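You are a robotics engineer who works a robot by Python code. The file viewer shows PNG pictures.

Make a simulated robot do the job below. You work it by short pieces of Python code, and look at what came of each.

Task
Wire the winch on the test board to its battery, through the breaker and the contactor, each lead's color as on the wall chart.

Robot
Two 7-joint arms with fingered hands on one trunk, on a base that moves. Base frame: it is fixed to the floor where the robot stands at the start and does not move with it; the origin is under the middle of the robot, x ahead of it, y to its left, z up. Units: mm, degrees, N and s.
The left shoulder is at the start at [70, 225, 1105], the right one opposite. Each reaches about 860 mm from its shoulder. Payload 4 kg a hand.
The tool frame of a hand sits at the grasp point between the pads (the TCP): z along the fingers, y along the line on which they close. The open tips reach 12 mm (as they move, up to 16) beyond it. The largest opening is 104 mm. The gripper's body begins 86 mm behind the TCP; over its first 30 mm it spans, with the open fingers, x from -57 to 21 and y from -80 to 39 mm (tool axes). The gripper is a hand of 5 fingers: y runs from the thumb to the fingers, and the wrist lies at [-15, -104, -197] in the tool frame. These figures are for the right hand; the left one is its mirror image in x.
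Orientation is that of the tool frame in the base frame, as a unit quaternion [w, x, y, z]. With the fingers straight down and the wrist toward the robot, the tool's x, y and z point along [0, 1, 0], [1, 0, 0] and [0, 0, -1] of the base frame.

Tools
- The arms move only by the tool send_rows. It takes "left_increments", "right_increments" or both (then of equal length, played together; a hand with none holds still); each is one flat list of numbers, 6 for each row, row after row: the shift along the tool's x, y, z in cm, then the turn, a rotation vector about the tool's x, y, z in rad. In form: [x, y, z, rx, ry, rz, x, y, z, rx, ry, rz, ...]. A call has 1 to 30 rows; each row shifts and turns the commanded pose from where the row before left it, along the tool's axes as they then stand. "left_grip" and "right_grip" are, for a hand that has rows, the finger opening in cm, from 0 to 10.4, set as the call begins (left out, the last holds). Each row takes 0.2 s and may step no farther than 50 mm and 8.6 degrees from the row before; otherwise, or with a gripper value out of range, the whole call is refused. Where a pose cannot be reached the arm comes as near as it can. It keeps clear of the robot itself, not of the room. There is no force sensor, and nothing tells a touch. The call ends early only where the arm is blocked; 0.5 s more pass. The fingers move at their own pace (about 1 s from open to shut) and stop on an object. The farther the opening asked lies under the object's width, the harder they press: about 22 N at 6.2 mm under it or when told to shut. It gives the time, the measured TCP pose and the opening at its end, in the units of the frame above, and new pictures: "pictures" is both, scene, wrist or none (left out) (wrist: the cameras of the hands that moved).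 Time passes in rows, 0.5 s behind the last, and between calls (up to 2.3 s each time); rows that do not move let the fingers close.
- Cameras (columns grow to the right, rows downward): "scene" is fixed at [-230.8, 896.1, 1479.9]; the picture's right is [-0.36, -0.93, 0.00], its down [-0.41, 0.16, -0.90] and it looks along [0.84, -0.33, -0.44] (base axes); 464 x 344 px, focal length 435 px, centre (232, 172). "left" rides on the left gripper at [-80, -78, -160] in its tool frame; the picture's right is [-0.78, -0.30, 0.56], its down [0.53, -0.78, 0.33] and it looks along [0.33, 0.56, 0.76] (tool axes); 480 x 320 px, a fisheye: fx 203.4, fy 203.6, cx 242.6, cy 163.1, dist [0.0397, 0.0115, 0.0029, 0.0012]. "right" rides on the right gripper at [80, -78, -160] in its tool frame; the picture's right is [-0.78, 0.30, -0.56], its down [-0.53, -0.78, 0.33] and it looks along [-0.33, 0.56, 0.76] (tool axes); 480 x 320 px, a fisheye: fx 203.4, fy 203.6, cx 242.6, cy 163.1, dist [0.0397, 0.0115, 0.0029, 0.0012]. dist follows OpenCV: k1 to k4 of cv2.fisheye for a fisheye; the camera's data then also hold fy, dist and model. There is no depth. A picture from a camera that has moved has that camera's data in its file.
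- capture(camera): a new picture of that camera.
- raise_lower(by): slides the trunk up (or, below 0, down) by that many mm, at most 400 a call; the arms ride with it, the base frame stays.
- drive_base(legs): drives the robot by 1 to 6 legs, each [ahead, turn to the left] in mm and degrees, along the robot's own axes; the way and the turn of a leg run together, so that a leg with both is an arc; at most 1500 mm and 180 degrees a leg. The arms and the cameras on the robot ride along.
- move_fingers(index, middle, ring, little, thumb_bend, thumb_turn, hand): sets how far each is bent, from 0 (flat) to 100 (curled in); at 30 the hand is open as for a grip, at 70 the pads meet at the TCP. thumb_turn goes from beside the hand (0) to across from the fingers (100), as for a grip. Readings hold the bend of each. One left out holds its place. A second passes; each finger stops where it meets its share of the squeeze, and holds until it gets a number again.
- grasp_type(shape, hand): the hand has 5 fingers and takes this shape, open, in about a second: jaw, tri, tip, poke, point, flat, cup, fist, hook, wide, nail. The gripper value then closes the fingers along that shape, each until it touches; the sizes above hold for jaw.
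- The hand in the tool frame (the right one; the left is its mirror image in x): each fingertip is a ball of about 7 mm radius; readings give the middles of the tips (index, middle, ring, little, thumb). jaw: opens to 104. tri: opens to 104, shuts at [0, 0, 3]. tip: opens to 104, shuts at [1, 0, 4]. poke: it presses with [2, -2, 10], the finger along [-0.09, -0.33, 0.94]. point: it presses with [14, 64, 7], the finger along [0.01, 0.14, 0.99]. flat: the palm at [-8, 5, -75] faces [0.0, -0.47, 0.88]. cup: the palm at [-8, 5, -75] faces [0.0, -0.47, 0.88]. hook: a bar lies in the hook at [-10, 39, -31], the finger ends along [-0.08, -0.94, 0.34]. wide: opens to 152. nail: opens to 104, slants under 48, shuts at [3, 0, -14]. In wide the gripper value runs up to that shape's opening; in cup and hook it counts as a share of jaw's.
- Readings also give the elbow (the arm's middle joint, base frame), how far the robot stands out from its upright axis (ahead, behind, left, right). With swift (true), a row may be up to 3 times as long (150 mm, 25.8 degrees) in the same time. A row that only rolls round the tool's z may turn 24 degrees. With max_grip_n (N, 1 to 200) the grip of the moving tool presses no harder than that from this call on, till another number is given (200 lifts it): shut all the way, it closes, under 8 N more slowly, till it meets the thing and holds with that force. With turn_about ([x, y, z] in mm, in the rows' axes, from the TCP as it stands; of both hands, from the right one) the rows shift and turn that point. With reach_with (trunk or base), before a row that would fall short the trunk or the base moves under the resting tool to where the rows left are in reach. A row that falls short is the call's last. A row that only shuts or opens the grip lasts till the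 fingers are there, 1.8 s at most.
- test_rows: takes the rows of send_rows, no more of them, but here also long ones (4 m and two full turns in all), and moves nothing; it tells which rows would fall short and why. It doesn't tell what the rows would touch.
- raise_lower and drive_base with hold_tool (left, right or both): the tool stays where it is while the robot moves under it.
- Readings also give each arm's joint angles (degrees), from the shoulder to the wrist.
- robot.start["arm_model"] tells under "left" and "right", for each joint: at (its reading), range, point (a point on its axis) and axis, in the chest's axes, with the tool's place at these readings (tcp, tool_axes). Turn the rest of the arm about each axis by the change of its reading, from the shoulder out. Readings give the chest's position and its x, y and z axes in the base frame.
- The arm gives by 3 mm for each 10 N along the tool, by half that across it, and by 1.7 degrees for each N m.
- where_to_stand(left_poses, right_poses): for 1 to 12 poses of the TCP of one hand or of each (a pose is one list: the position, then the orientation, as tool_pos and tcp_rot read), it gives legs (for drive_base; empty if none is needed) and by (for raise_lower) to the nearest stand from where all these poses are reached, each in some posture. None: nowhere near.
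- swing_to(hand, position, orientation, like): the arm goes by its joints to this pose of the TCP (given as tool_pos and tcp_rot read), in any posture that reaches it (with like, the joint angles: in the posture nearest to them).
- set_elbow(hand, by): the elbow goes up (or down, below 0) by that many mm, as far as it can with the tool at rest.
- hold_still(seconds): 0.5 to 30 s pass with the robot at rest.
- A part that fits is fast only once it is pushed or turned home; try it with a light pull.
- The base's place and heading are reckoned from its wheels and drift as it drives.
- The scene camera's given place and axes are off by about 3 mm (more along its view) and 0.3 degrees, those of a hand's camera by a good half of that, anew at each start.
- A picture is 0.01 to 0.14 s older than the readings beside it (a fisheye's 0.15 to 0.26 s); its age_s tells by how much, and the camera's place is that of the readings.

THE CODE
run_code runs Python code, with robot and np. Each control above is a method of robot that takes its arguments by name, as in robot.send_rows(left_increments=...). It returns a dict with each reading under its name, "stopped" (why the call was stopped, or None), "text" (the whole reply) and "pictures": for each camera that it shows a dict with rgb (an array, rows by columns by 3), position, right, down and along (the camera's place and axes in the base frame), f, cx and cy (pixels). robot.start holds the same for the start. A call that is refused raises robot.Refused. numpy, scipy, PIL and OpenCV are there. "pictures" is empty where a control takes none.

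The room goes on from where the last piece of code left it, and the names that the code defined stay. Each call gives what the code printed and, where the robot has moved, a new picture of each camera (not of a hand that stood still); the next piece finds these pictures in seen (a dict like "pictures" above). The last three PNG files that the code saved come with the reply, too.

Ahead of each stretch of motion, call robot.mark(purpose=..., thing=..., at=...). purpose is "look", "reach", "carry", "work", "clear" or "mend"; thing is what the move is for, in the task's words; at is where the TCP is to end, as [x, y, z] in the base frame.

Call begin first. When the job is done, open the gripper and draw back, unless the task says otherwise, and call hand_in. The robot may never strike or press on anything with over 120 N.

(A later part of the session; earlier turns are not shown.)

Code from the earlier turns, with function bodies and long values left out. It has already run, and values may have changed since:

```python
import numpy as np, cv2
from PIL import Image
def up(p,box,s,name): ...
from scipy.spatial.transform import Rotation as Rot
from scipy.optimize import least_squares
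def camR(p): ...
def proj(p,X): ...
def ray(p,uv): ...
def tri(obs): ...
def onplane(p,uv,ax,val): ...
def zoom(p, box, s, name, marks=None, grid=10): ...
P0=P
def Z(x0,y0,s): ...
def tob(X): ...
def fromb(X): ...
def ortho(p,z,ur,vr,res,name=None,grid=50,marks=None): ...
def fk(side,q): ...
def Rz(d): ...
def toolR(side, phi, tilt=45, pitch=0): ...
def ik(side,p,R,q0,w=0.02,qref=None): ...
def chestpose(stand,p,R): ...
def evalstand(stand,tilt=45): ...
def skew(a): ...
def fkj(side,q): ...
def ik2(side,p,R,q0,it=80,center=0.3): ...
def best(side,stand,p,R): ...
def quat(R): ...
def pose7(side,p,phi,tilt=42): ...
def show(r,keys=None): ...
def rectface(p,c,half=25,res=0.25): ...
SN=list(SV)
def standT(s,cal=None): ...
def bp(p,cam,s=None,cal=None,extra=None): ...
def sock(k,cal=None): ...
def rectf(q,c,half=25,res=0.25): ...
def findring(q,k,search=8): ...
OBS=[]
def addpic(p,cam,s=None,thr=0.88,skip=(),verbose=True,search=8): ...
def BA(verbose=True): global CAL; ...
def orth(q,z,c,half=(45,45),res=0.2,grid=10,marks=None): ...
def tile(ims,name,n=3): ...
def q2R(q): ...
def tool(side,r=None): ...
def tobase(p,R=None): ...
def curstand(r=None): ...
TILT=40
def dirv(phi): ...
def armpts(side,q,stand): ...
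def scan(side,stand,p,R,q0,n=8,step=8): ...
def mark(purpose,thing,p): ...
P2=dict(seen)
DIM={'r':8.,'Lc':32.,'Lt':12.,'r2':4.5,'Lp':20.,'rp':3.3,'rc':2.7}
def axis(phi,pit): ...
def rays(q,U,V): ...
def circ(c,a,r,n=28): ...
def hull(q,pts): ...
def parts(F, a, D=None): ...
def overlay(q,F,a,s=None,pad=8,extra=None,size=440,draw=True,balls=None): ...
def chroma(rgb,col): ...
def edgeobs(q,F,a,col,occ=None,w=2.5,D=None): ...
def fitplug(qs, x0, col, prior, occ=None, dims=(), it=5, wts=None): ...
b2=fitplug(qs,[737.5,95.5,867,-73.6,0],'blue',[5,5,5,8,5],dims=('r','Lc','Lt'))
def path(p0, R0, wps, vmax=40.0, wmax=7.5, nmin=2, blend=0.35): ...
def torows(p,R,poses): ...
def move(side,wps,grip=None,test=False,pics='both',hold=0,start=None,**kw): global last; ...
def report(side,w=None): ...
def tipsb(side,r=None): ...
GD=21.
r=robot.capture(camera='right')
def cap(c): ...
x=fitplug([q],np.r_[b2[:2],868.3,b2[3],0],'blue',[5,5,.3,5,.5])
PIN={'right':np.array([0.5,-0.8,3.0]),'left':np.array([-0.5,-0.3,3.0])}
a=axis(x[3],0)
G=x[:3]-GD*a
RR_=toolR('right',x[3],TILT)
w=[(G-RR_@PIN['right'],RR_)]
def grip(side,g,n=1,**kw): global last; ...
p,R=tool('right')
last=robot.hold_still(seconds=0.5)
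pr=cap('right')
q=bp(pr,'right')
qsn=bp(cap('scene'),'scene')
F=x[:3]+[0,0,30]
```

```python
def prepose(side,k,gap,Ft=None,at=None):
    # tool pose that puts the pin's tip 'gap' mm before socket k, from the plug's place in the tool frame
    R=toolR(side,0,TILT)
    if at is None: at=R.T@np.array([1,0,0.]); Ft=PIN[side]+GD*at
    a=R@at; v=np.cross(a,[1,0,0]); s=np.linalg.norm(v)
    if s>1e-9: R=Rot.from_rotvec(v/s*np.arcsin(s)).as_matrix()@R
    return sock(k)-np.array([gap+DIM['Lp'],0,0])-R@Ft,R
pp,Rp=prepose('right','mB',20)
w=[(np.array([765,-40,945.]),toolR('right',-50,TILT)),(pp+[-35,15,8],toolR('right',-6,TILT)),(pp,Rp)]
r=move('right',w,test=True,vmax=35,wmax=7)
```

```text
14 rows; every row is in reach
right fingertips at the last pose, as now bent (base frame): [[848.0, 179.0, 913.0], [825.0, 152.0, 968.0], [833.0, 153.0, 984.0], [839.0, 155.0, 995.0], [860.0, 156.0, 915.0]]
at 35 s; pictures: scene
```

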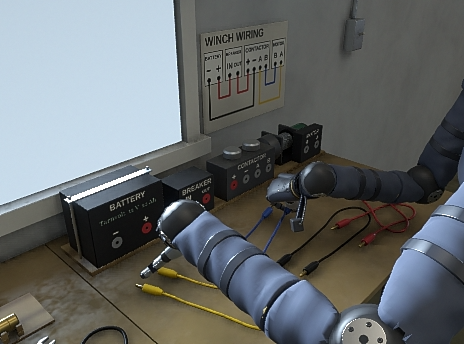

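```python
move('right',w,vmax=35,wmax=7,hold=1,pics='none')
pr=cap('right'); q=bp(pr,'right'); pl=cap('left'); ql=bp(pl,'left'); ps=cap('scene'); qsn=bp(ps,'scene')
p,R=tool('right'); a=R@Rp.T@np.array([1,0,0.]); F=p+R@PIN['right']+GD*a
tile([overlay(k,F,a,size=440,pad=16,balls=tipsb('right'),draw=d,extra=[sock('mB')]) for d in(True,False) for k in(q,qsn,ql)],'a.png',3)
```

```text
right t 42.7 stop None p [ 841.1 -205.5  916.6] open 11.9 q [ 103.   87. -147.   94.    7.   18.   12.] elbow [ 519. -400. 1291.] chest z 1299.1
 err [-0.31 -0.31 -0.81] [-0.03  0.35  0.25]
 tips tool [ 0.8 11.8  3.9] [  0.4 -12.6   2.9] board [ 843.  -193.7  913.1] [ 842.7 -218.1  914.1]
at 43 s; pictures: scene, right, a.png
```

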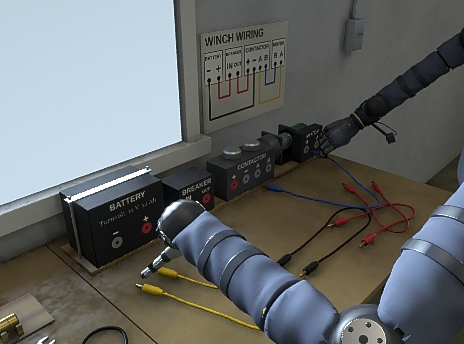

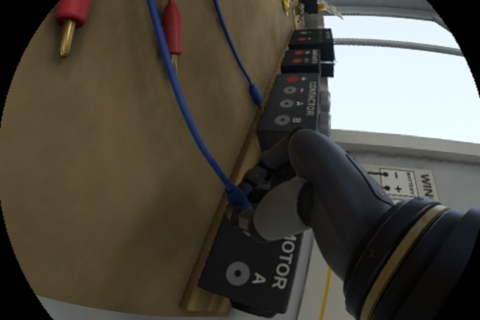

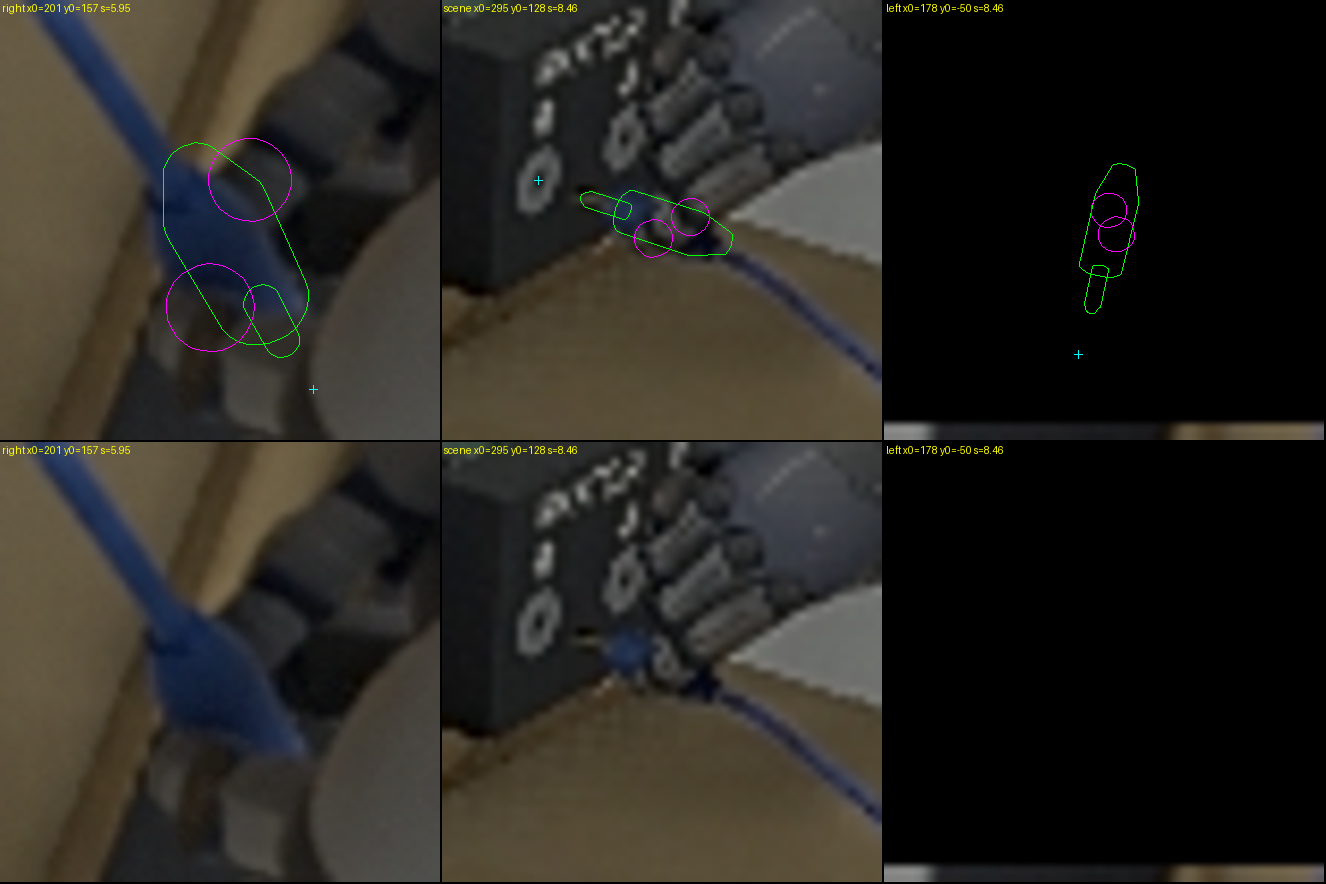

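```python
def capavg(c,n=4):
    ps=[cap(c) for i in range(n)]; p=dict(ps[-1]); p['rgb']=np.clip(np.mean([k['rgb'].astype(float) for k in ps],0)+.5,0,255).astype(np.uint8); return p
pr=capavg('right',3); ps=capavg('scene',5)
addpic(pr,'right',thr=0.95); addpic(ps,'scene',s=0,thr=0.93,skip=('mB',)); BA()
def zoomg(p,box,s,g=0.6,marks=None,grid=5):
    q=dict(p); q['rgb']=np.clip(255*(p['rgb']/255.)**g*1.1,0,255).astype(np.uint8); zoom(q,box,s,'t.png',marks,grid); return np.array(Image.open('t.png'))
tile([zoomg(ps,(298,140,338,172),18),zoomg(pr,(215,170,263,222),12)],'a.png',2)
```

```text
right c-(-4.0,-0.6;0.98) cA(-3.6,-0.6;0.99) cB(-3.6,-0.5;0.99) mA(-4.2,0.2;0.99)
scene bat-(0.1,-0.0;0.97) bat+(-0.0,-0.0;0.99) c+(0.1,0.0;0.96) c-(0.0,0.0;0.96) cA(0.2,-0.0;0.96) cB(0.1,-0.0;0.96)
{'scene': [-0.47, 0.4, 2.2, 0.22, 0.01, -0.2], 'left': [0.49, -0.18, -0.71, 0.09, -0.18, 0.14], 'right': [-3.1, 2.29, -1.18, -0.06, 0.0, -0.19]}
{0: [-0.2, -0.98, -0.17], 1: [-2.51, -1.33, -0.48]}
[ 513.8  433.5  303.1  243.2  138.    88.    38.   -12.  -207.  -267.5] 913.29
rms px [0.03, 0.04, 0.07, 0.06, 0.1, 0.12, 0.04, 0.07, 0.04, 0.01]
at 46 s; pictures: t.png, a.png
```

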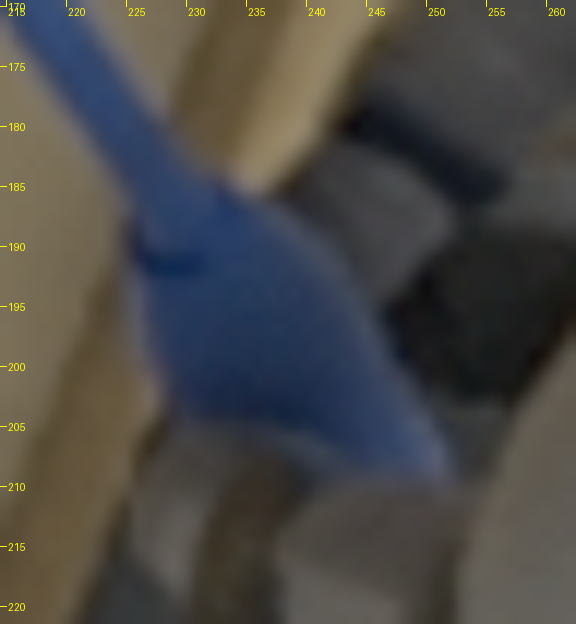

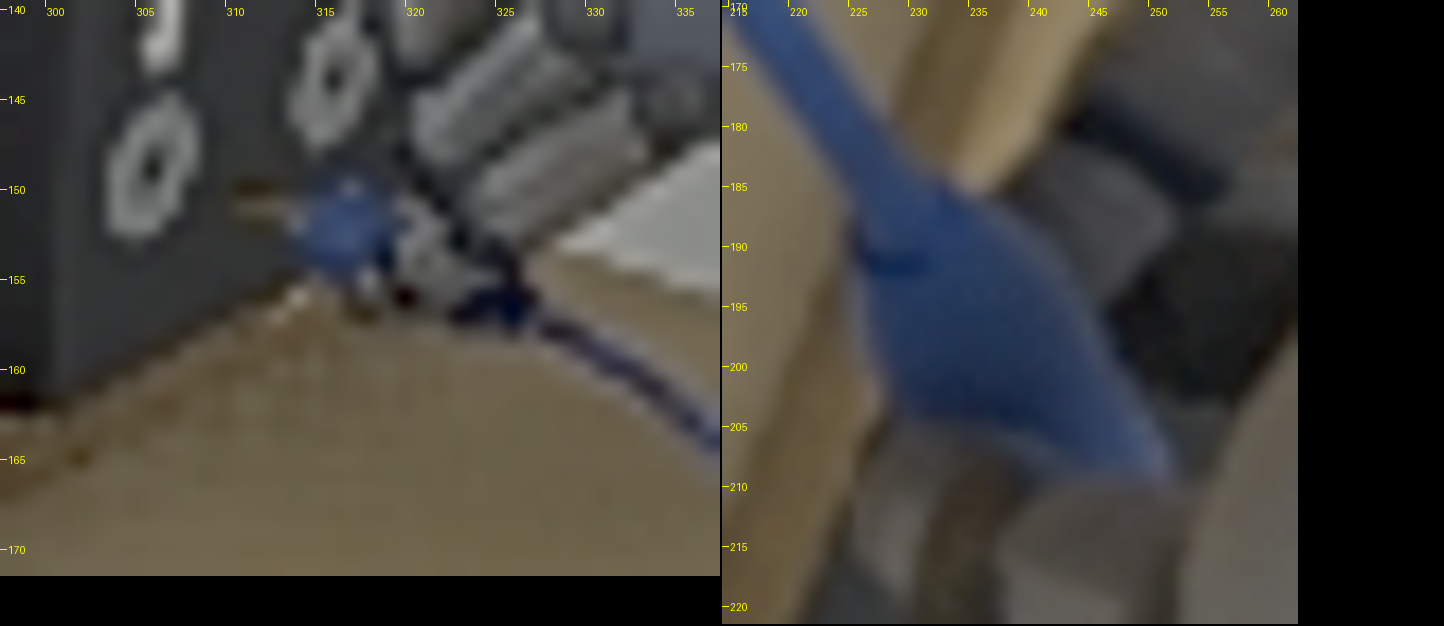

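```python
def zoomg(p,box,s,g=0.6,marks=None,grid=5):
    q=dict(p); q['rgb']=np.clip(255*(p['rgb']/255.)**g*1.1,0,255).astype(np.uint8)
    import io; b=io.BytesIO(); b.name='t.png'; zoom(q,box,s,b,marks,grid); b.seek(0); return np.array(Image.open(b))
def local(p,cam,skip=(),thr=0.93):
    # registers one picture to the rings that it shows
    q=bp(p,cam); o={}
    for k in SN:
        if k in skip: continue
        uv,sc,off=findring(q,k)
        if sc>thr: o[k]=uv
    if not o: print('no rings'); return q
    sig=np.array([1.,1,1,.12,.12,.12])
    f=lambda e:np.r_[(np.atleast_2d(proj(bp(p,cam,extra=e),[sock(k) for k in o]))-np.array(list(o.values()))).ravel()/.1,e/sig]
    R=least_squares(f,np.zeros(6)); q2=bp(p,cam,extra=R.x)
    print(cam,list(o),'shift',(q2['position']-q['position']).round(2),R.x[3:].round(2),'rms',round(float(np.sqrt(np.mean(R.fun[:-6]**2))*.1),2))
    return q2
def fitheld(views,x0,col,pinch,pts=(),sp=0.8,gd=GD,sgd=1.5,it=6,sang=8):
    # views: (picture, keep(uv)->mask, weight); pts: (picture, mm ahead of the front face, uv, sigma)
    x=np.r_[x0,np.zeros(len(views))]
    for k in range(it):
        E=[]
        for q,keep,wt in views:
            e=edgeobs(q,x[:3],axis(*x[3:5]),col,None,w=(1.8 if q['cam']=='scene' else 3.0)); E.append(e[keep(e)] if len(e) else e)
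        def f(y,split=False):
            a=axis(*y[3:5]); body=parts(y[:3],a)[0]; r=[]
            for j,((q,keep,wt),e) in enumerate(zip(views,E)):
                eq=hull(q,body)[1]; r.append(((e@eq[:,:2].T+eq[:,2]).max(1)-y[5+j])/0.4*wt)
            for q,s,uv,sg in pts: r.append((proj(q,y[:3]+s*a)-np.array(uv))/sg)
            if split: return r
            d=y[:3]-pinch; al=d@a
            return np.concatenate(r+[(d-al*a)/sp,[(al-gd)/sgd],(y[3:5]-np.array(x0[3:5]))/sang,y[5:]/0.2])
        R=least_squares(f,x,loss='soft_l1'); x=R.x
    a=axis(*x[3:5]); tip=x[:3]+DIM['Lp']*a; d=x[:3]-pinch
    C=np.linalg.inv(R.jac.T@R.jac)[:5,:5]; Jt=np.c_[np.eye(3),np.array([[0,0],[1,0],[0,1]])*DIM['Lp']*np.pi/180]
    print('F',x[:3].round(1),'yaw,pitch',x[3:5].round(1),'tip',tip.round(1),'+-',np.sqrt(np.diag(Jt@C@Jt.T)).round(1),'gd',round(d@a,1),'off',(d-(d@a)*a).round(1),'bias',x[5:].round(2),'n',[len(e) for e in E],'res',[round(float(np.sqrt(np.mean(r**2))),2) for r in f(x,True)])
    global EDG; EDG=E
    return x[:5]
keepR=lambda e:(e[:,1]<201+np.clip((e[:,0]-236)*0.5,0,6))&~((e[:,0]>231)&(e[:,0]<243)&(e[:,1]>199))
q=local(pr,'right'); qsn=local(ps,'scene',skip=('in','out'))
p,R=tool('right'); sh=q['position']-bp(pr,'right')['position']
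pinch=tipsb('right').mean(0)+sh; print(pinch,sock('mB'))
x0=np.r_[pinch+[21,0,0],5,0]
xa=fitheld([(q,keepR,1)],x0,'blue',pinch)
xb=fitheld([(q,keepR,1)],x0,'blue',pinch,pts=[(q,-44,(229.6,187.6),0.6)])
xc=fitheld([(q,keepR,1),(qsn,lambda e:e[:,0]<317.6,1)],x0,'blue',pinch,pts=[(q,-44,(229.6,187.6),0.6),(qsn,20,(310.0,150.5),0.4),(qsn,-44,(327,156.7),0.6)])
tile([overlay(k,x[:3],axis(*x[3:]),size=440,pad=8,balls=tipsb('right')+sh,extra=[sock('mB')]) for k in(q,qsn) for x in(xa,xb,xc)],'a.png',3)
```

```text
right ['c+', 'c-', 'cA', 'cB', 'mA'] shift [ 0.22  0.18 -0.28] [-0.03  0.01  0.01] rms 0.03
scene ['bat-', 'bat+', 'c+', 'c-', 'cA', 'cB', 'mB'] shift [ 0.01  0.05 -0.01] [-0. -0.  0.] rms 0.01
[ 840.93104579 -203.9993866   913.32382796] [ 904.         -206.97224488  913.29043596]
F [ 862.5 -205.8  913.9] yaw,pitch [3.3 3.2] tip [ 882.5 -204.6  915. ] +- [1.2 1.8 1.6] gd 21.5 off [ 0.2 -3.  -0.6] bias [-0.05] n [33] res [0.34]
F [ 862.5 -205.9  914. ] yaw,pitch [2.9 3.6] tip [ 882.4 -204.9  915.3] +- [1.3 1.9 1.8] gd 21.4 off [ 0.2 -3.  -0.7] bias [-0.11] n [36] res [0.37, 0.85]
F [ 864.4 -204.9  913.3] yaw,pitch [3. 4.] tip [ 884.3 -203.8  914.7] +- [1.  0.8 0.7] gd 23.3 off [ 0.2 -2.1 -1.6] bias [-0.05 -0.1 ] n [35, 8] res [0.34, 0.24, 0.93, 0.76, 0.8]
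at 46 s; pictures: a.png
```

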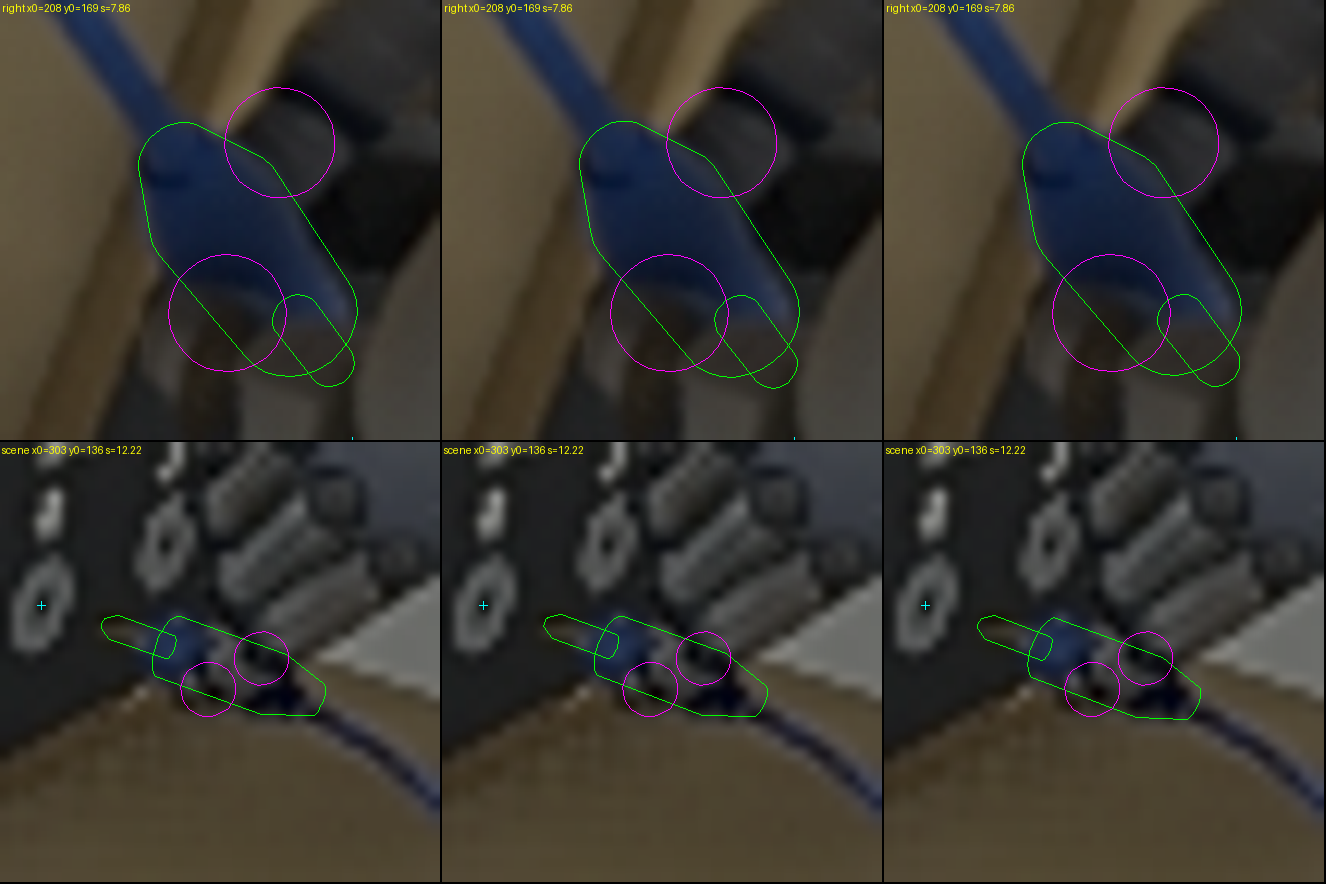

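```python
EM={'mode':'lin'}
def edgeobs(q,F,a,col,occ=None,w=2.5,D=None):
    body,pin,cord=parts(F,a,D); poly,_=hull(q,body); I=q['rgb'].astype(np.float32)
    seg=np.roll(poly,-1,0)-poly; ln=np.linalg.norm(seg,axis=1); cum=np.r_[0,np.cumsum(ln)]
    ss=np.arange(0,cum[-1],0.7); i=np.searchsorted(cum,ss,side='right')-1
    p=poly[i]+seg[i]*((ss-cum[i])/ln[i])[:,None]; n=np.c_[seg[i,1],-seg[i,0]]/ln[i,None]
    ok=np.ones(len(p),bool)
    for pp in [pin,cord]+(occ or []):
        eq=hull(q,pp)[1]; ok&=((p@eq[:,:2].T+eq[:,2]).max(1)>1.0)
    t=np.arange(-w,w+.01,0.1); X=(p[:,None]+t[None,:,None]*n[:,None]).astype(np.float32)
    rgb=cv2.remap(I,X[...,0],X[...,1],cv2.INTER_CUBIC); ch=chroma(rgb,col)
    con0=ch[:,:8].mean(1)-ch[:,-8:].mean(1)
    if EM['mode']=='norm': pr=ch
    elif EM['mode']=='lin' and col!='black': pr=ch*(rgb.sum(-1)+25)
    else:
        d=rgb[:,:8].mean(1)-rgb[:,-8:].mean(1); pr=np.einsum('ijk,ik->ij',rgb,d)
    hi=pr[:,:8].mean(1); lo=pr[:,-8:].mean(1); con=hi-lo
    al=np.clip((pr-lo[:,None])/np.maximum(con,1e-3)[:,None],0,1); off=al.mean(1)*2*w-w
    if ok.any(): ok&=(con0>0.4*np.percentile(con0[ok],80))&(con>0)
    return (p+off[:,None]*n)[ok]
xs=[]
for m in('norm','lin','rgb'):
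    EM['mode']=m; print(m)
    fitplug([bp(P0['scene'],'scene'),bp(P0['right'],'right',0),bp(P2['right'],'right'),bp(OBS[7][2],'right')],b2,'blue',[5,5,5,8,5],dims=('r','Lc','Lt','r2'))
    fitheld([(q,keepR,1)],x0,'blue',pinch,pts=[(q,-44,(229.6,187.6),0.6)],sp=1.5)
    xs.append(fitheld([(q,keepR,1),(qsn,lambda e:e[:,0]<317.6,1)],x0,'blue',pinch,sp=1.5,pts=[(q,-44,(229.6,187.6),0.6),(qsn,20,(310.0,150.5),0.4),(qsn,-44,(327,156.7),0.6)]))
tile([overlay(k,x[:3],axis(*x[3:]),size=440,pad=8,extra=[sock('mB')]) for k in(q,qsn) for x in xs],'a.png',3)
```

```text
norm
fit [736.15  97.36 867.47 -73.5   -2.15   8.37  30.44  11.2    5.5    0.03   0.15   0.14  -0.15] n [34, 50, 102, 101] rms [0.06, 0.39, 0.16, 0.21]
F [ 862.7 -206.5  913.9] yaw,pitch [1.7 4. ] tip [ 882.7 -205.9  915.3] +- [1.5 1.9 1.8] gd 21.7 off [ 0.2 -3.1 -0.9] bias [-0.21] n [47] res [0.51, 0.53]
F [ 864.8 -205.6  912.9] yaw,pitch [1.4 4.1] tip [ 884.7 -205.1  914.3] +- [0.9 0.7 0.6] gd 23.7 off [ 0.2 -2.1 -2.1] bias [-0.2  -0.12] n [58, 8] res [0.52, 0.22, 0.49, 0.94, 0.67]
lin
fit [736.27  97.62 867.72 -72.94  -2.83   8.19  29.74  12.     5.45   0.02  -0.02   0.1   -0.02] n [33, 50, 99, 99] rms [0.07, 0.28, 0.13, 0.17]
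F [ 862.6 -208.5  914.2] yaw,pitch [-1.3  4.5] tip [ 882.5 -209.   915.8] +- [1.5 1.9 1.6] gd 21.8 off [-0.  -4.  -0.8] bias [-0.09] n [64] res [0.35, 0.16]
F [ 864.7 -206.6  912.5] yaw,pitch [-0.1  3.6] tip [ 884.7 -206.6  913.8] +- [0.9 0.7 0.6] gd 23.7 off [ 0.1 -2.5 -2.3] bias [-0.05 -0.06] n [64, 8] res [0.37, 0.19, 0.27, 1.4, 0.67]
rgb
fit [737.29  96.72 867.51 -73.28  -1.61   7.74  29.46  12.96   5.25   0.01  -0.25   0.11   0.07] n [33, 50, 98, 99] rms [0.13, 0.28, 0.21, 0.21]
F [ 862.7 -204.6  912.4] yaw,pitch [3.3 3.1] tip [ 882.6 -203.4  913.5] +- [1.5 1.2 1. ] gd 21.6 off [ 0.2 -1.8 -2.1] bias [-0.26] n [55] res [0.69, 0.89]
F [ 863.6 -205.2  912.7] yaw,pitch [1.8 4.1] tip [ 883.6 -204.6  914.2] +- [1.  0.7 0.6] gd 22.5 off [ 0.2 -1.9 -2.2] bias [-0.21  0.08] n [62, 8] res [0.69, 0.96, 0.81, 1.28, 1.05]
at 46 s; pictures: a.png
```

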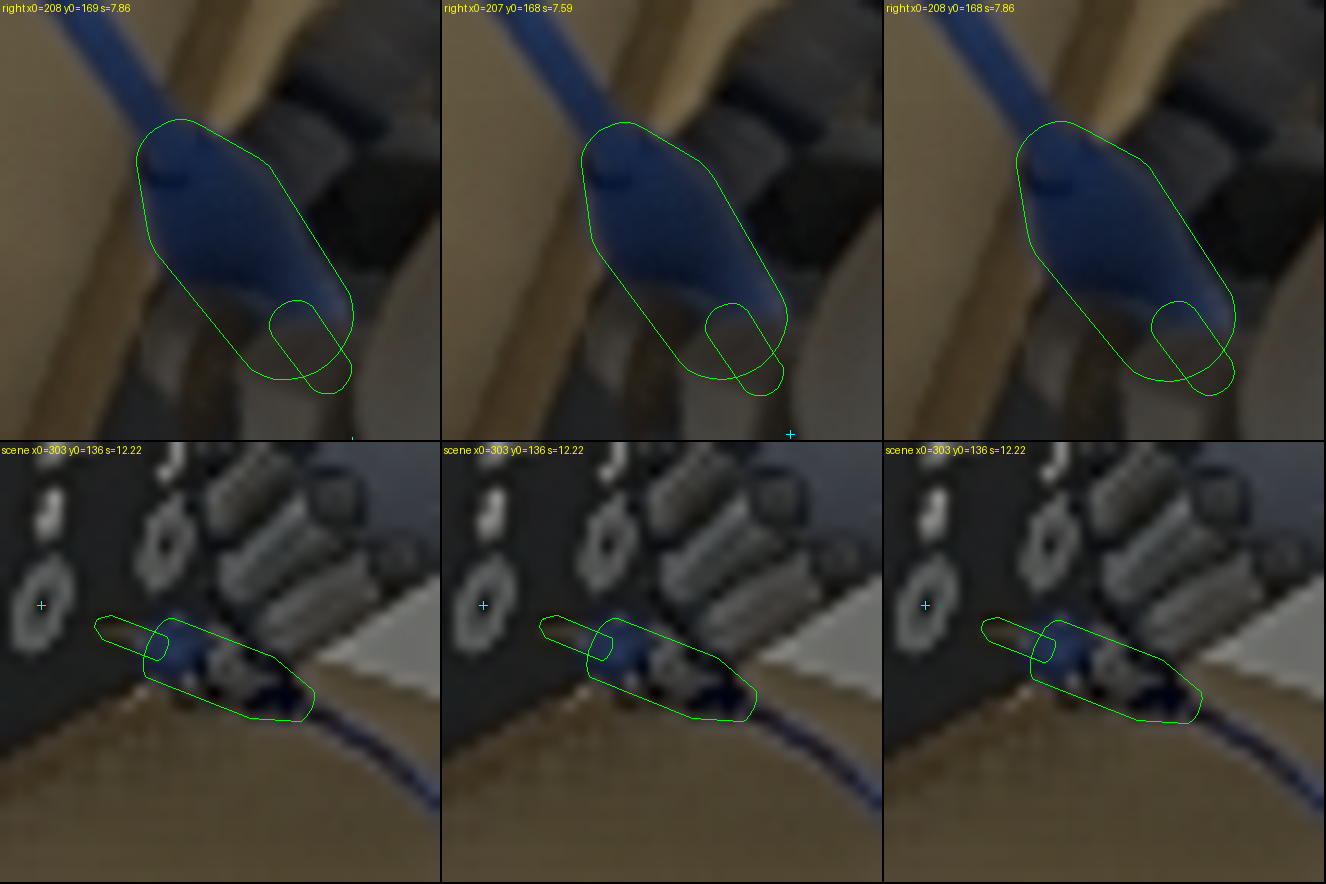

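```python
DIM.update(r=8.2,Lc=30.,Lt=12.5,r2=5.3)
xs=[]
for m in('norm','lin'):
    EM['mode']=m
    xs.append(fitheld([(q,keepR,1),(qsn,lambda e:e[:,0]<317.6,1)],x0,'blue',pinch,sp=1.5,pts=[(q,-42.5,(229.6,187.6),0.6),(qsn,20,(310.0,150.5),0.4),(qsn,-42.5,(327,156.7),0.6)]))
xh=np.mean(xs,0)
def aim(side,x,k,gap,lev=1.0):
    # from the fitted plug pose now, the tool pose that puts the tip 'gap' before socket k, square to the face
    p,R=tool(side); a=axis(*x[3:5]); tip=x[:3]+DIM['Lp']*a
    v=np.cross(a,[1,0,0]); s=np.linalg.norm(v); Q=Rot.from_rotvec(v/s*np.arcsin(s)*lev).as_matrix()
    return sock(k)-[gap,0,0]+Q@(p-tip),Q@R
def intool(side,x):
    p,R=tool(side); return R.T@(x[:3]-p),R.T@axis(*x[3:5])
def fromtool(side,Ft,at):
    p,R=tool(side); a=R@at; return np.r_[p+R@Ft,np.degrees(np.arctan2(a[1],a[0])),np.degrees(np.arcsin(a[2]))]
Ft,at=intool('right',xh); print(Ft,at)
w=[aim('right',xh,'mB',4)]
mark('carry','blue lead plug',w[0][0])
move('right',w,vmax=8,wmax=2,pics='none',hold=1)
pr=capavg('right',2); ps=capavg('scene',5)
q=local(pr,'right'); qsn=bp(ps,'scene'); xp=fromtool('right',Ft,at); print(xp,xp[:3]+20*axis(*xp[3:]),sock('mB'))
tile([zoomg(ps,(296,138,332,166),18),zoomg(pr,(215,170,263,222),10)]+[overlay(k,xp[:3],axis(*xp[3:]),size=500,pad=8,extra=[sock('mB')]) for k in(qsn,q)],'a.png',2)
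```

```text
F [ 864.9 -205.8  912.8] yaw,pitch [1.7 3.4] tip [ 884.8 -205.3  914. ] +- [0.9 0.7 0.6] gd 23.8 off [ 0.2 -2.5 -1.9] bias [-0.07 -0.04] n [62, 9] res [0.54, 0.29, 2.39, 0.92, 0.15]
F [ 864.3 -206.4  912.6] yaw,pitch [1.3 2.8] tip [ 884.2 -205.9  913.6] +- [1.  0.7 0.6] gd 23.2 off [ 0.2 -2.9 -1.8] bias [ 0.09 -0.02] n [62, 7] res [0.35, 0.18, 2.27, 1.37, 0.42]
[-17.20738948  -2.42839713  19.29549813] [-0.803301    0.02119404  0.59519603]
right t 47.4 stop None p [ 854.6 -204.8  918.7] open 14.4 q [ 105.   84. -147.   92.   -0.   18.   24.] elbow [ 531. -391. 1294.] chest z 1297.0
 err [-0.11 -0.8   0.15] [ 0.15 -0.06 -0.2 ]
 tips tool [ 2.3 10.9  2.5] [ -0.9 -13.9   2.8] board [ 854.6 -193.9  915.3] [ 856.7 -218.8  917. ]
right ['c+', 'c-', 'cA', 'cB', 'mA'] shift [ 0.34  0.68 -0.6 ] [-0.01  0.03 -0.  ] rms 0.03
[ 879.88953472 -207.84512741  913.46179828   -0.20241712    0.05929273] [ 899.8893992  -207.91578413  913.48249534] [ 904.         -206.97224488  913.29043596]
at 48 s; pictures: scene, right, a.png
```

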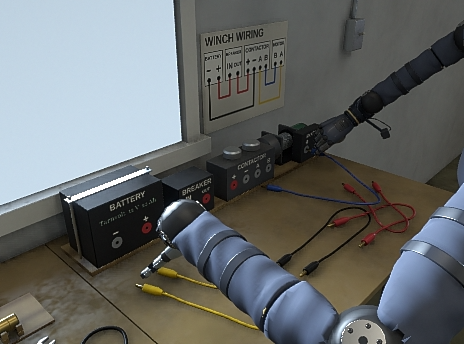

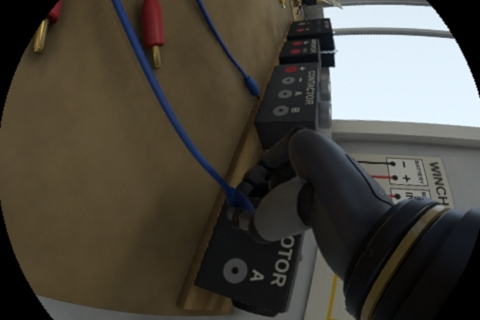

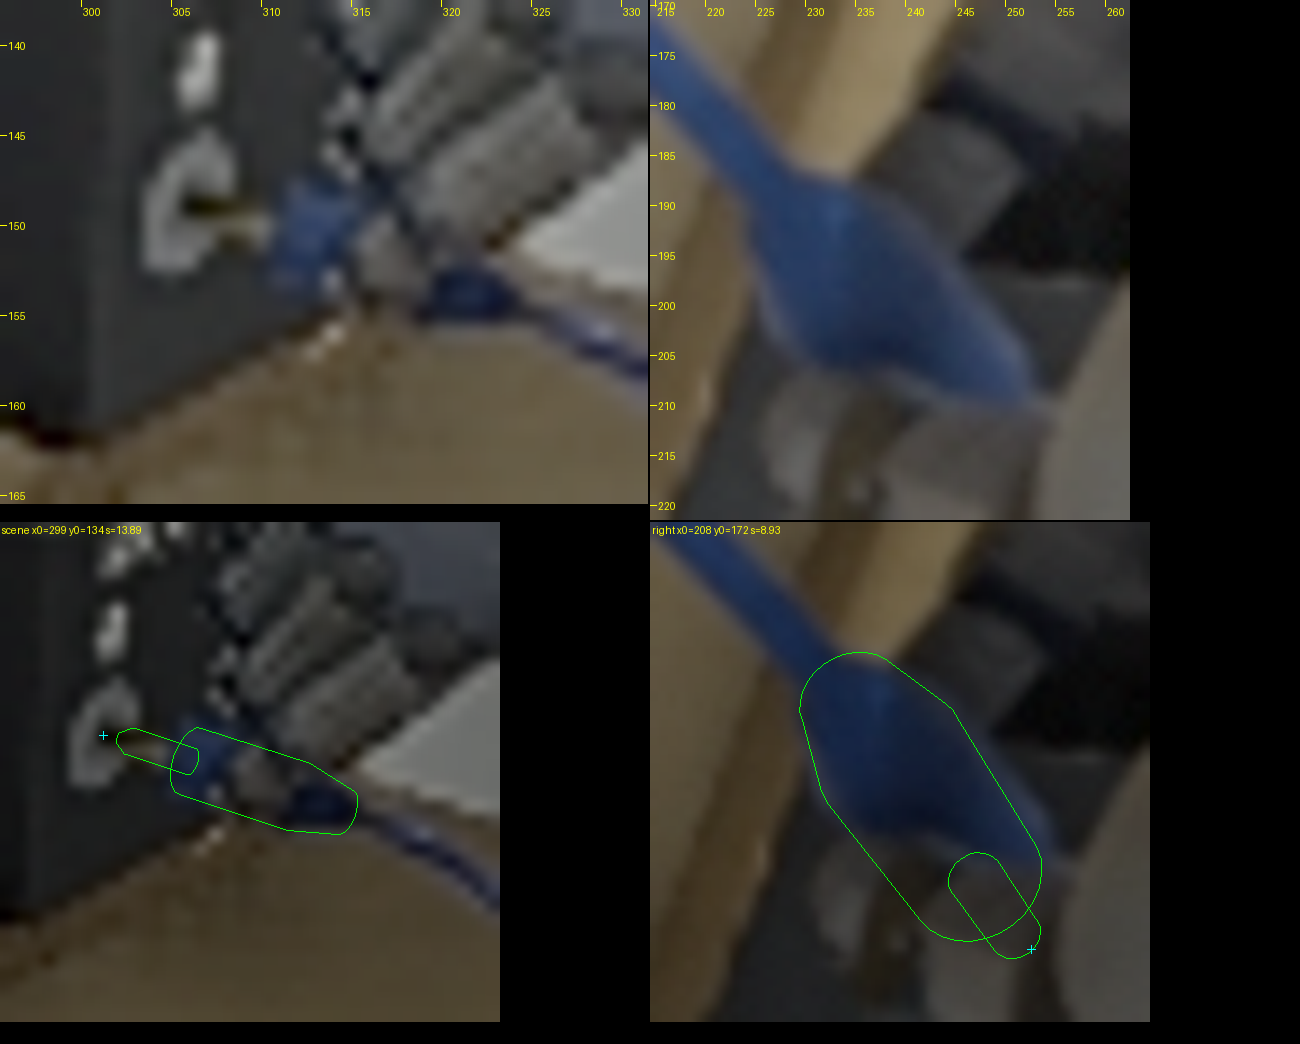

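```python
pr2=capavg('right',2); ps2=capavg('scene',4)
keepR=lambda e:(e[:,1]<202+np.clip((e[:,0]-240)*0.5,0,6))&~((e[:,0]>231)&(e[:,0]<245)&(e[:,1]>199))
pinch=tipsb('right').mean(0)
for a_,b_ in((pr,ps),(pr2,ps2)):
  q=local(a_,'right'); qsn=bp(b_,'scene')
  for m in('norm','lin'):
    EM['mode']=m
    x=fitheld([(q,keepR,1),(qsn,lambda e:e[:,0]<314.2,1)],xp+[0,2,1,8,2],'blue',pinch,sp=1.5,gd=23.5,sang=12)
tile([zoomg(ps2,(296,138,332,166),18),zoomg(pr2,(215,170,263,222),10)]+[overlay(k,x[:3],axis(*x[3:]),size=500,pad=8,extra=[sock('mB')]) for k in(qsn,q)],'a.png',2)
```

```text
right ['c+', 'c-', 'cA', 'cB', 'mA'] shift [ 0.34  0.68 -0.6 ] [-0.01  0.03 -0.  ] rms 0.03
F [ 879.9 -207.4  916.6] yaw,pitch [1.8 4.3] tip [ 899.9 -206.8  918.1] +- [1.  0.7 0.8] gd 24.2 off [ 0.2 -1.9 -1.4] bias [-0.03  0.21] n [61, 9] res [0.51, 0.76]
F [ 878.5 -205.7  914.7] yaw,pitch [5.4 0.2] tip [ 898.4 -203.8  914.8] +- [0.9 0.5 0.5] gd 22.8 off [ 0.2 -1.5 -1.6] bias [0.09 0.11] n [60, 8] res [0.48, 0.3]
right ['c+', 'c-', 'cA', 'cB', 'mA'] shift [ 0.48  0.5  -0.49] [ 0.    0.01 -0.02] rms 0.03
F [ 879.3 -208.2  915.9] yaw,pitch [-0.3  2.9] tip [ 899.3 -208.3  917. ] +- [1.  0.9 0.9] gd 23.7 off [ 0.1 -1.8 -1.4] bias [-0.02  0.11] n [61, 8] res [0.47, 0.59]
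F [ 878.4 -206.6  914.4] yaw,pitch [ 2.6 -0. ] tip [ 898.3 -205.7  914.4] +- [1.  0.7 0.6] gd 22.7 off [ 0.1 -1.3 -1.7] bias [0.16 0.08] n [61, 8] res [0.42, 0.23]
at 51 s; pictures: a.png
```

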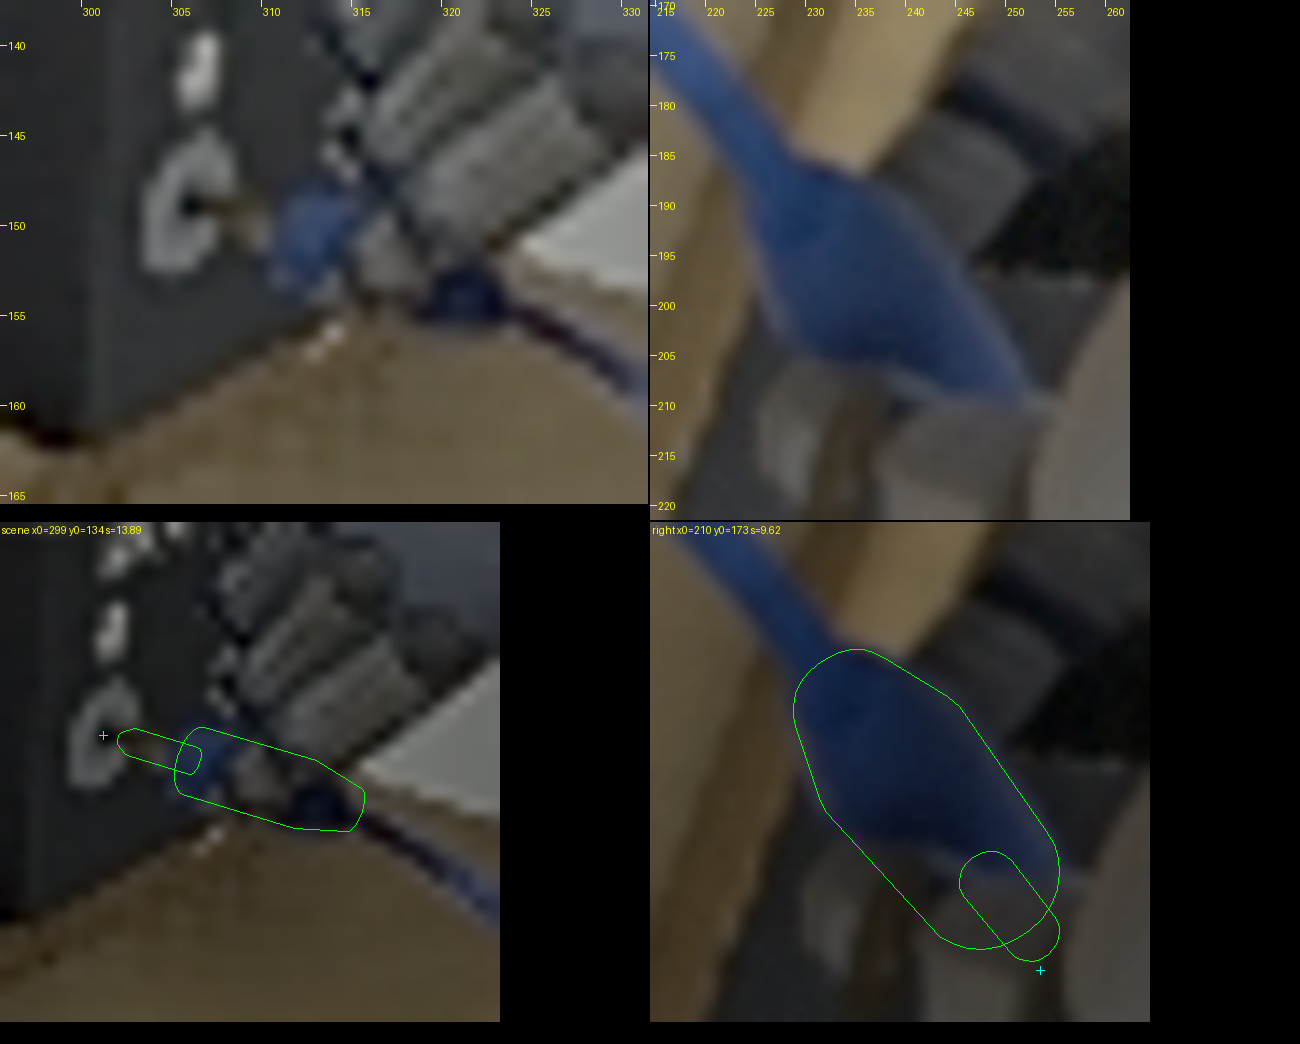

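```python
EM['mode']='lin'
pr3=capavg('right',2); ps3=capavg('scene',4)
q=local(pr3,'right'); qsn=bp(ps3,'scene')
x=fitheld([(q,keepR,1),(qsn,lambda e:e[:,0]<314.2,1)],xp+[0,2,1,3,0],'blue',pinch,sp=1.5,gd=23.5,sang=12)
line=[sock('mB')-[d,0,0] for d in(0,10,20,30,70,80)]
tile([zoomg(ps3,(296,138,332,166),18,marks=proj(qsn,line)),zoomg(pr3,(215,170,263,222),10)]+[overlay(k,x[:3],axis(*x[3:]),size=500,pad=8,extra=[sock('mB')]) for k in(qsn,q)],'a.png',2)
```

```text
right ['c+', 'c-', 'cA', 'cB', 'mA'] shift [ 0.4   0.55 -0.46] [ 0.02  0.01 -0.02] rms 0.02
F [ 878.6 -206.9  914.5] yaw,pitch [2.1 0.1] tip [ 898.6 -206.2  914.5] +- [1.  0.7 0.6] gd 23.0 off [ 0.1 -1.4 -1.7] bias [0.23 0.05] n [61, 8] res [0.43, 0.2]
at 53 s; pictures: a.png
```

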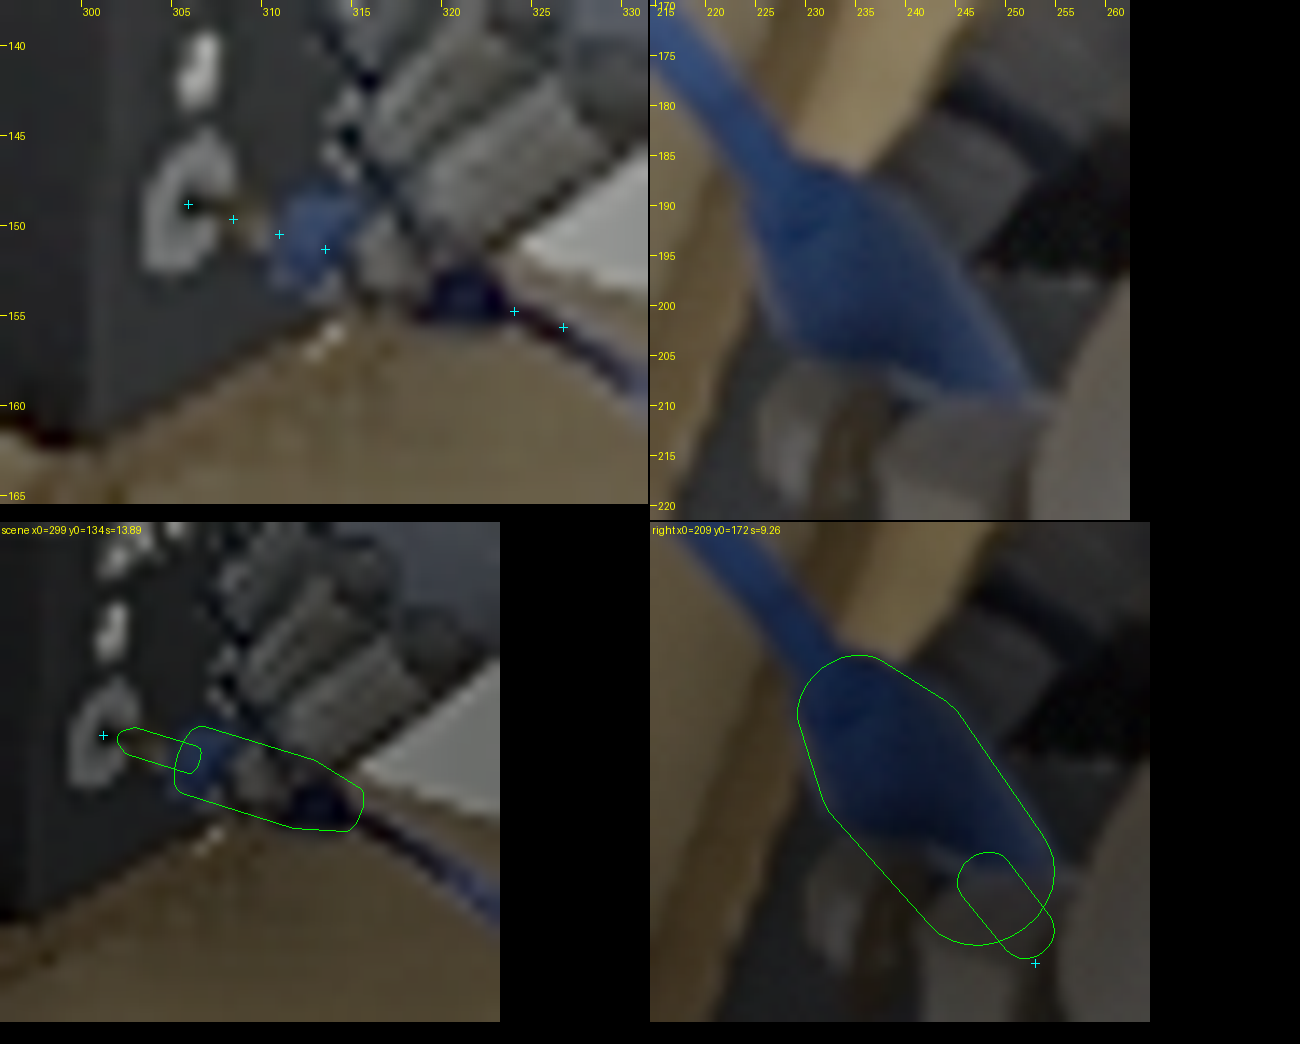

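```python
p,R=tool('right'); tip=x[:3]+20*axis(*x[3:]); d=sock('mB')-tip; print(d)
mark('work','blue lead plug into motor B',p+d+[20,0,0])
p1=p+[2.5,d[1],d[2]]; p2=p+d+[9,0,0]
move('right',[(p1,R),(p2,R)],vmax=4,pics='none',hold=1)
Ft,at=intool('right',x) if False else (R.T@(x[:3]-p),R.T@axis(*x[3:]))
pr3=capavg('right',2); ps3=capavg('scene',4)
q=local(pr3,'right'); qsn=bp(ps3,'scene'); xp=fromtool('right',Ft,at); print(xp)
tile([zoomg(ps3,(296,138,332,166),18,marks=proj(qsn,line)),zoomg(pr3,(215,170,263,222),10)]+[overlay(k,xp[:3],axis(*xp[3:]),size=500,pad=8,extra=[sock('mB')]) for k in(qsn,q)],'a.png',2)
```

```text
[ 5.40015672 -0.79678638 -1.25809549]
right t 55.3 stop None p [ 866.6 -206.9  917.3] open 13.2 q [  97.   83. -138.   89.   -3.   20.   27.] elbow [ 537. -385. 1286.] chest z 1295.2
 err [-2.45 -1.26 -0.14] [ 0.12  0.34 -0.11]
 tips tool [ 1.8 11.7  2.4] [  0.8 -11.8   2.4] board [ 866.9 -195.1  914.3] [ 867.1 -218.7  914.8]
right ['c-', 'cA', 'cB', 'mA'] shift [-0.36  1.2  -0.68] [-0.06  0.01 -0.04] rms 0.03
[ 890.53840569 -208.99540525  912.95041923    1.99020116   -0.19847139]
at 56 s; pictures: scene, right, a.png
```

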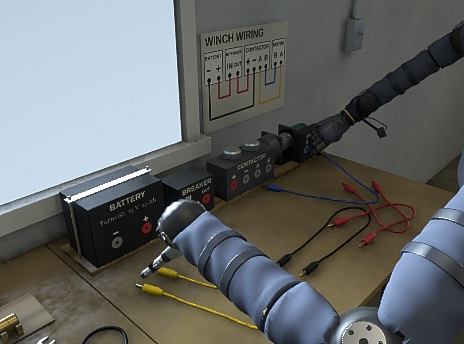

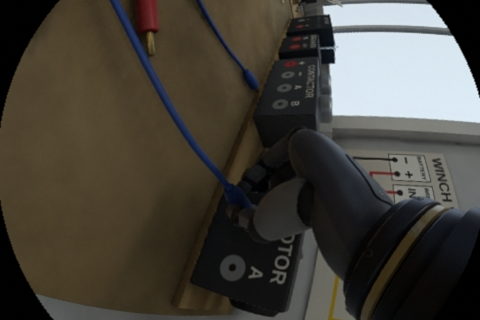

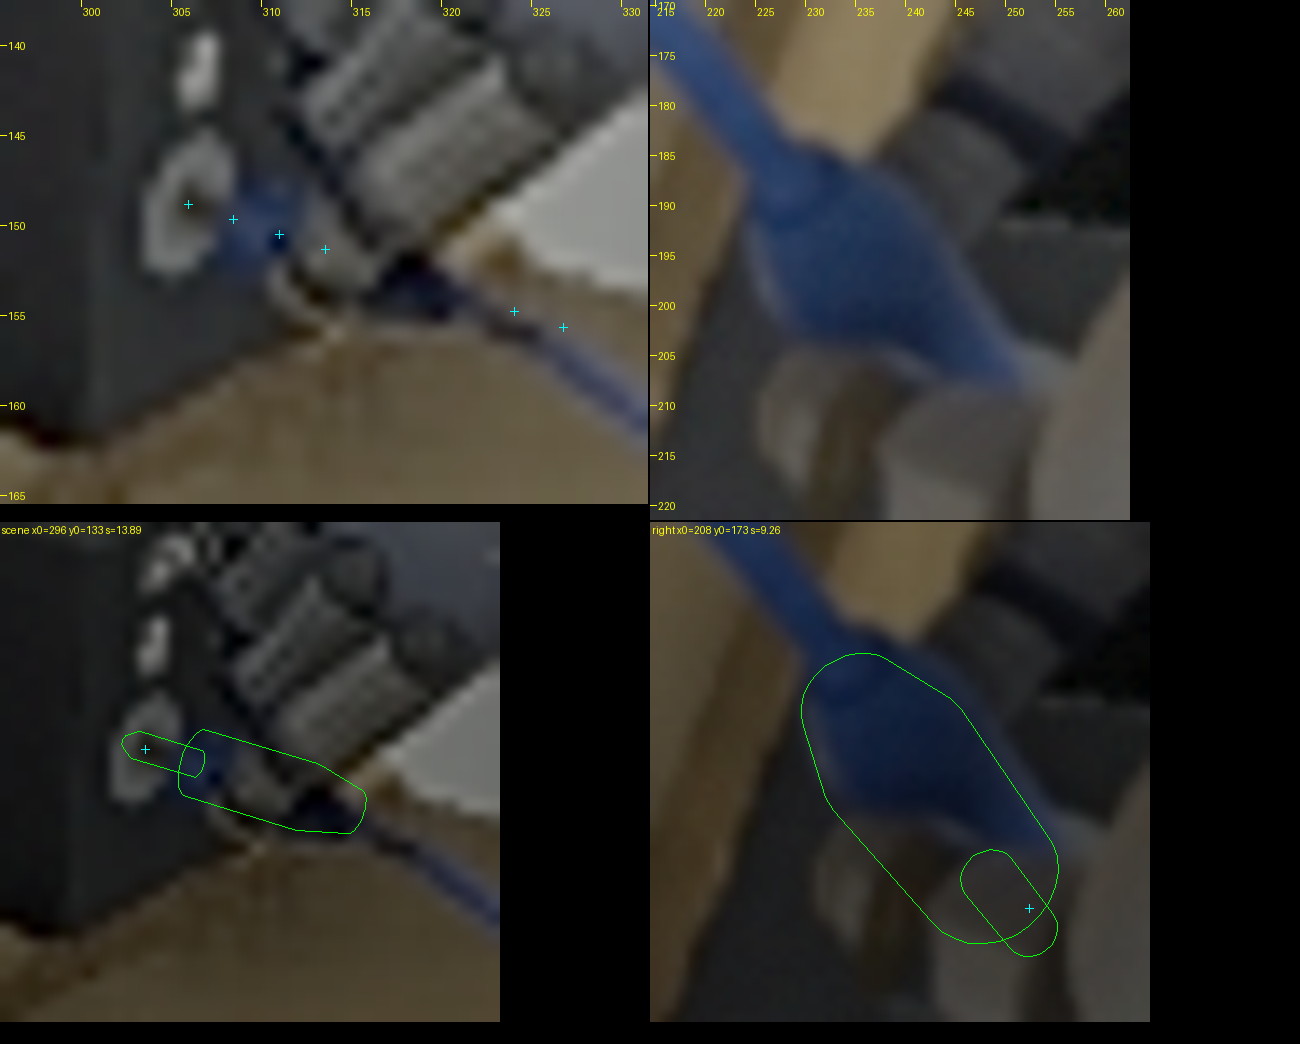

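```python
p,R=tool('right')
move('right',[(p+[16,0.5,0],R)],vmax=4.5,pics='none',hold=1)
pr3=capavg('right',2); ps3=capavg('scene',4)
q=local(pr3,'right'); qsn=bp(ps3,'scene'); xp=fromtool('right',Ft,at); print(xp)
x=fitheld([(q,keepR,1)],np.r_[902,-207,913.3,0,0],'blue',sock('mB')-[24,0,0],sp=.3,gd=24,sgd=5,sang=2)
tile([zoomg(ps3,(296,138,332,166),18,marks=proj(qsn,line)),zoomg(pr3,(205,160,263,222),8)]+[overlay(k,sock('mB'),axis(0,0),size=500,pad=8,extra=[sock('mB')]) for k in(qsn,q)],'a.png',2)
```

```text
right t 59.7 stop None p [ 875.2 -204.2  917.2] open 13.2 q [  89.   81. -129.   86.   -5.   21.   30.] elbow [ 543. -384. 1283.] chest z 1296.6
 err [-7.35  2.19 -0.1 ] [ 0.   -0.    0.35]
 tips tool [ 1.8 11.7  2.4] [  4.  -11.7   1.8] board [ 875.5 -192.5  914.2] [ 872.8 -215.8  913.3]
right ['c-', 'cA', 'cB', 'mA'] shift [ 1.11  0.98 -0.71] [ 0.07 -0.01 -0.07] rms 0.03
[ 899.2033554  -206.15590886  912.85080722    2.34495307   -0.19732388]
F [ 894.9 -206.7  913.4] yaw,pitch [1.7 0.8] tip [ 914.9 -206.1  913.6] +- [0.8 0.6 0.6] gd 14.9 off [ 0.  -0.1 -0.1] bias [0.07] n [71] res [0.28]
at 60 s; pictures: scene, right, a.png
```

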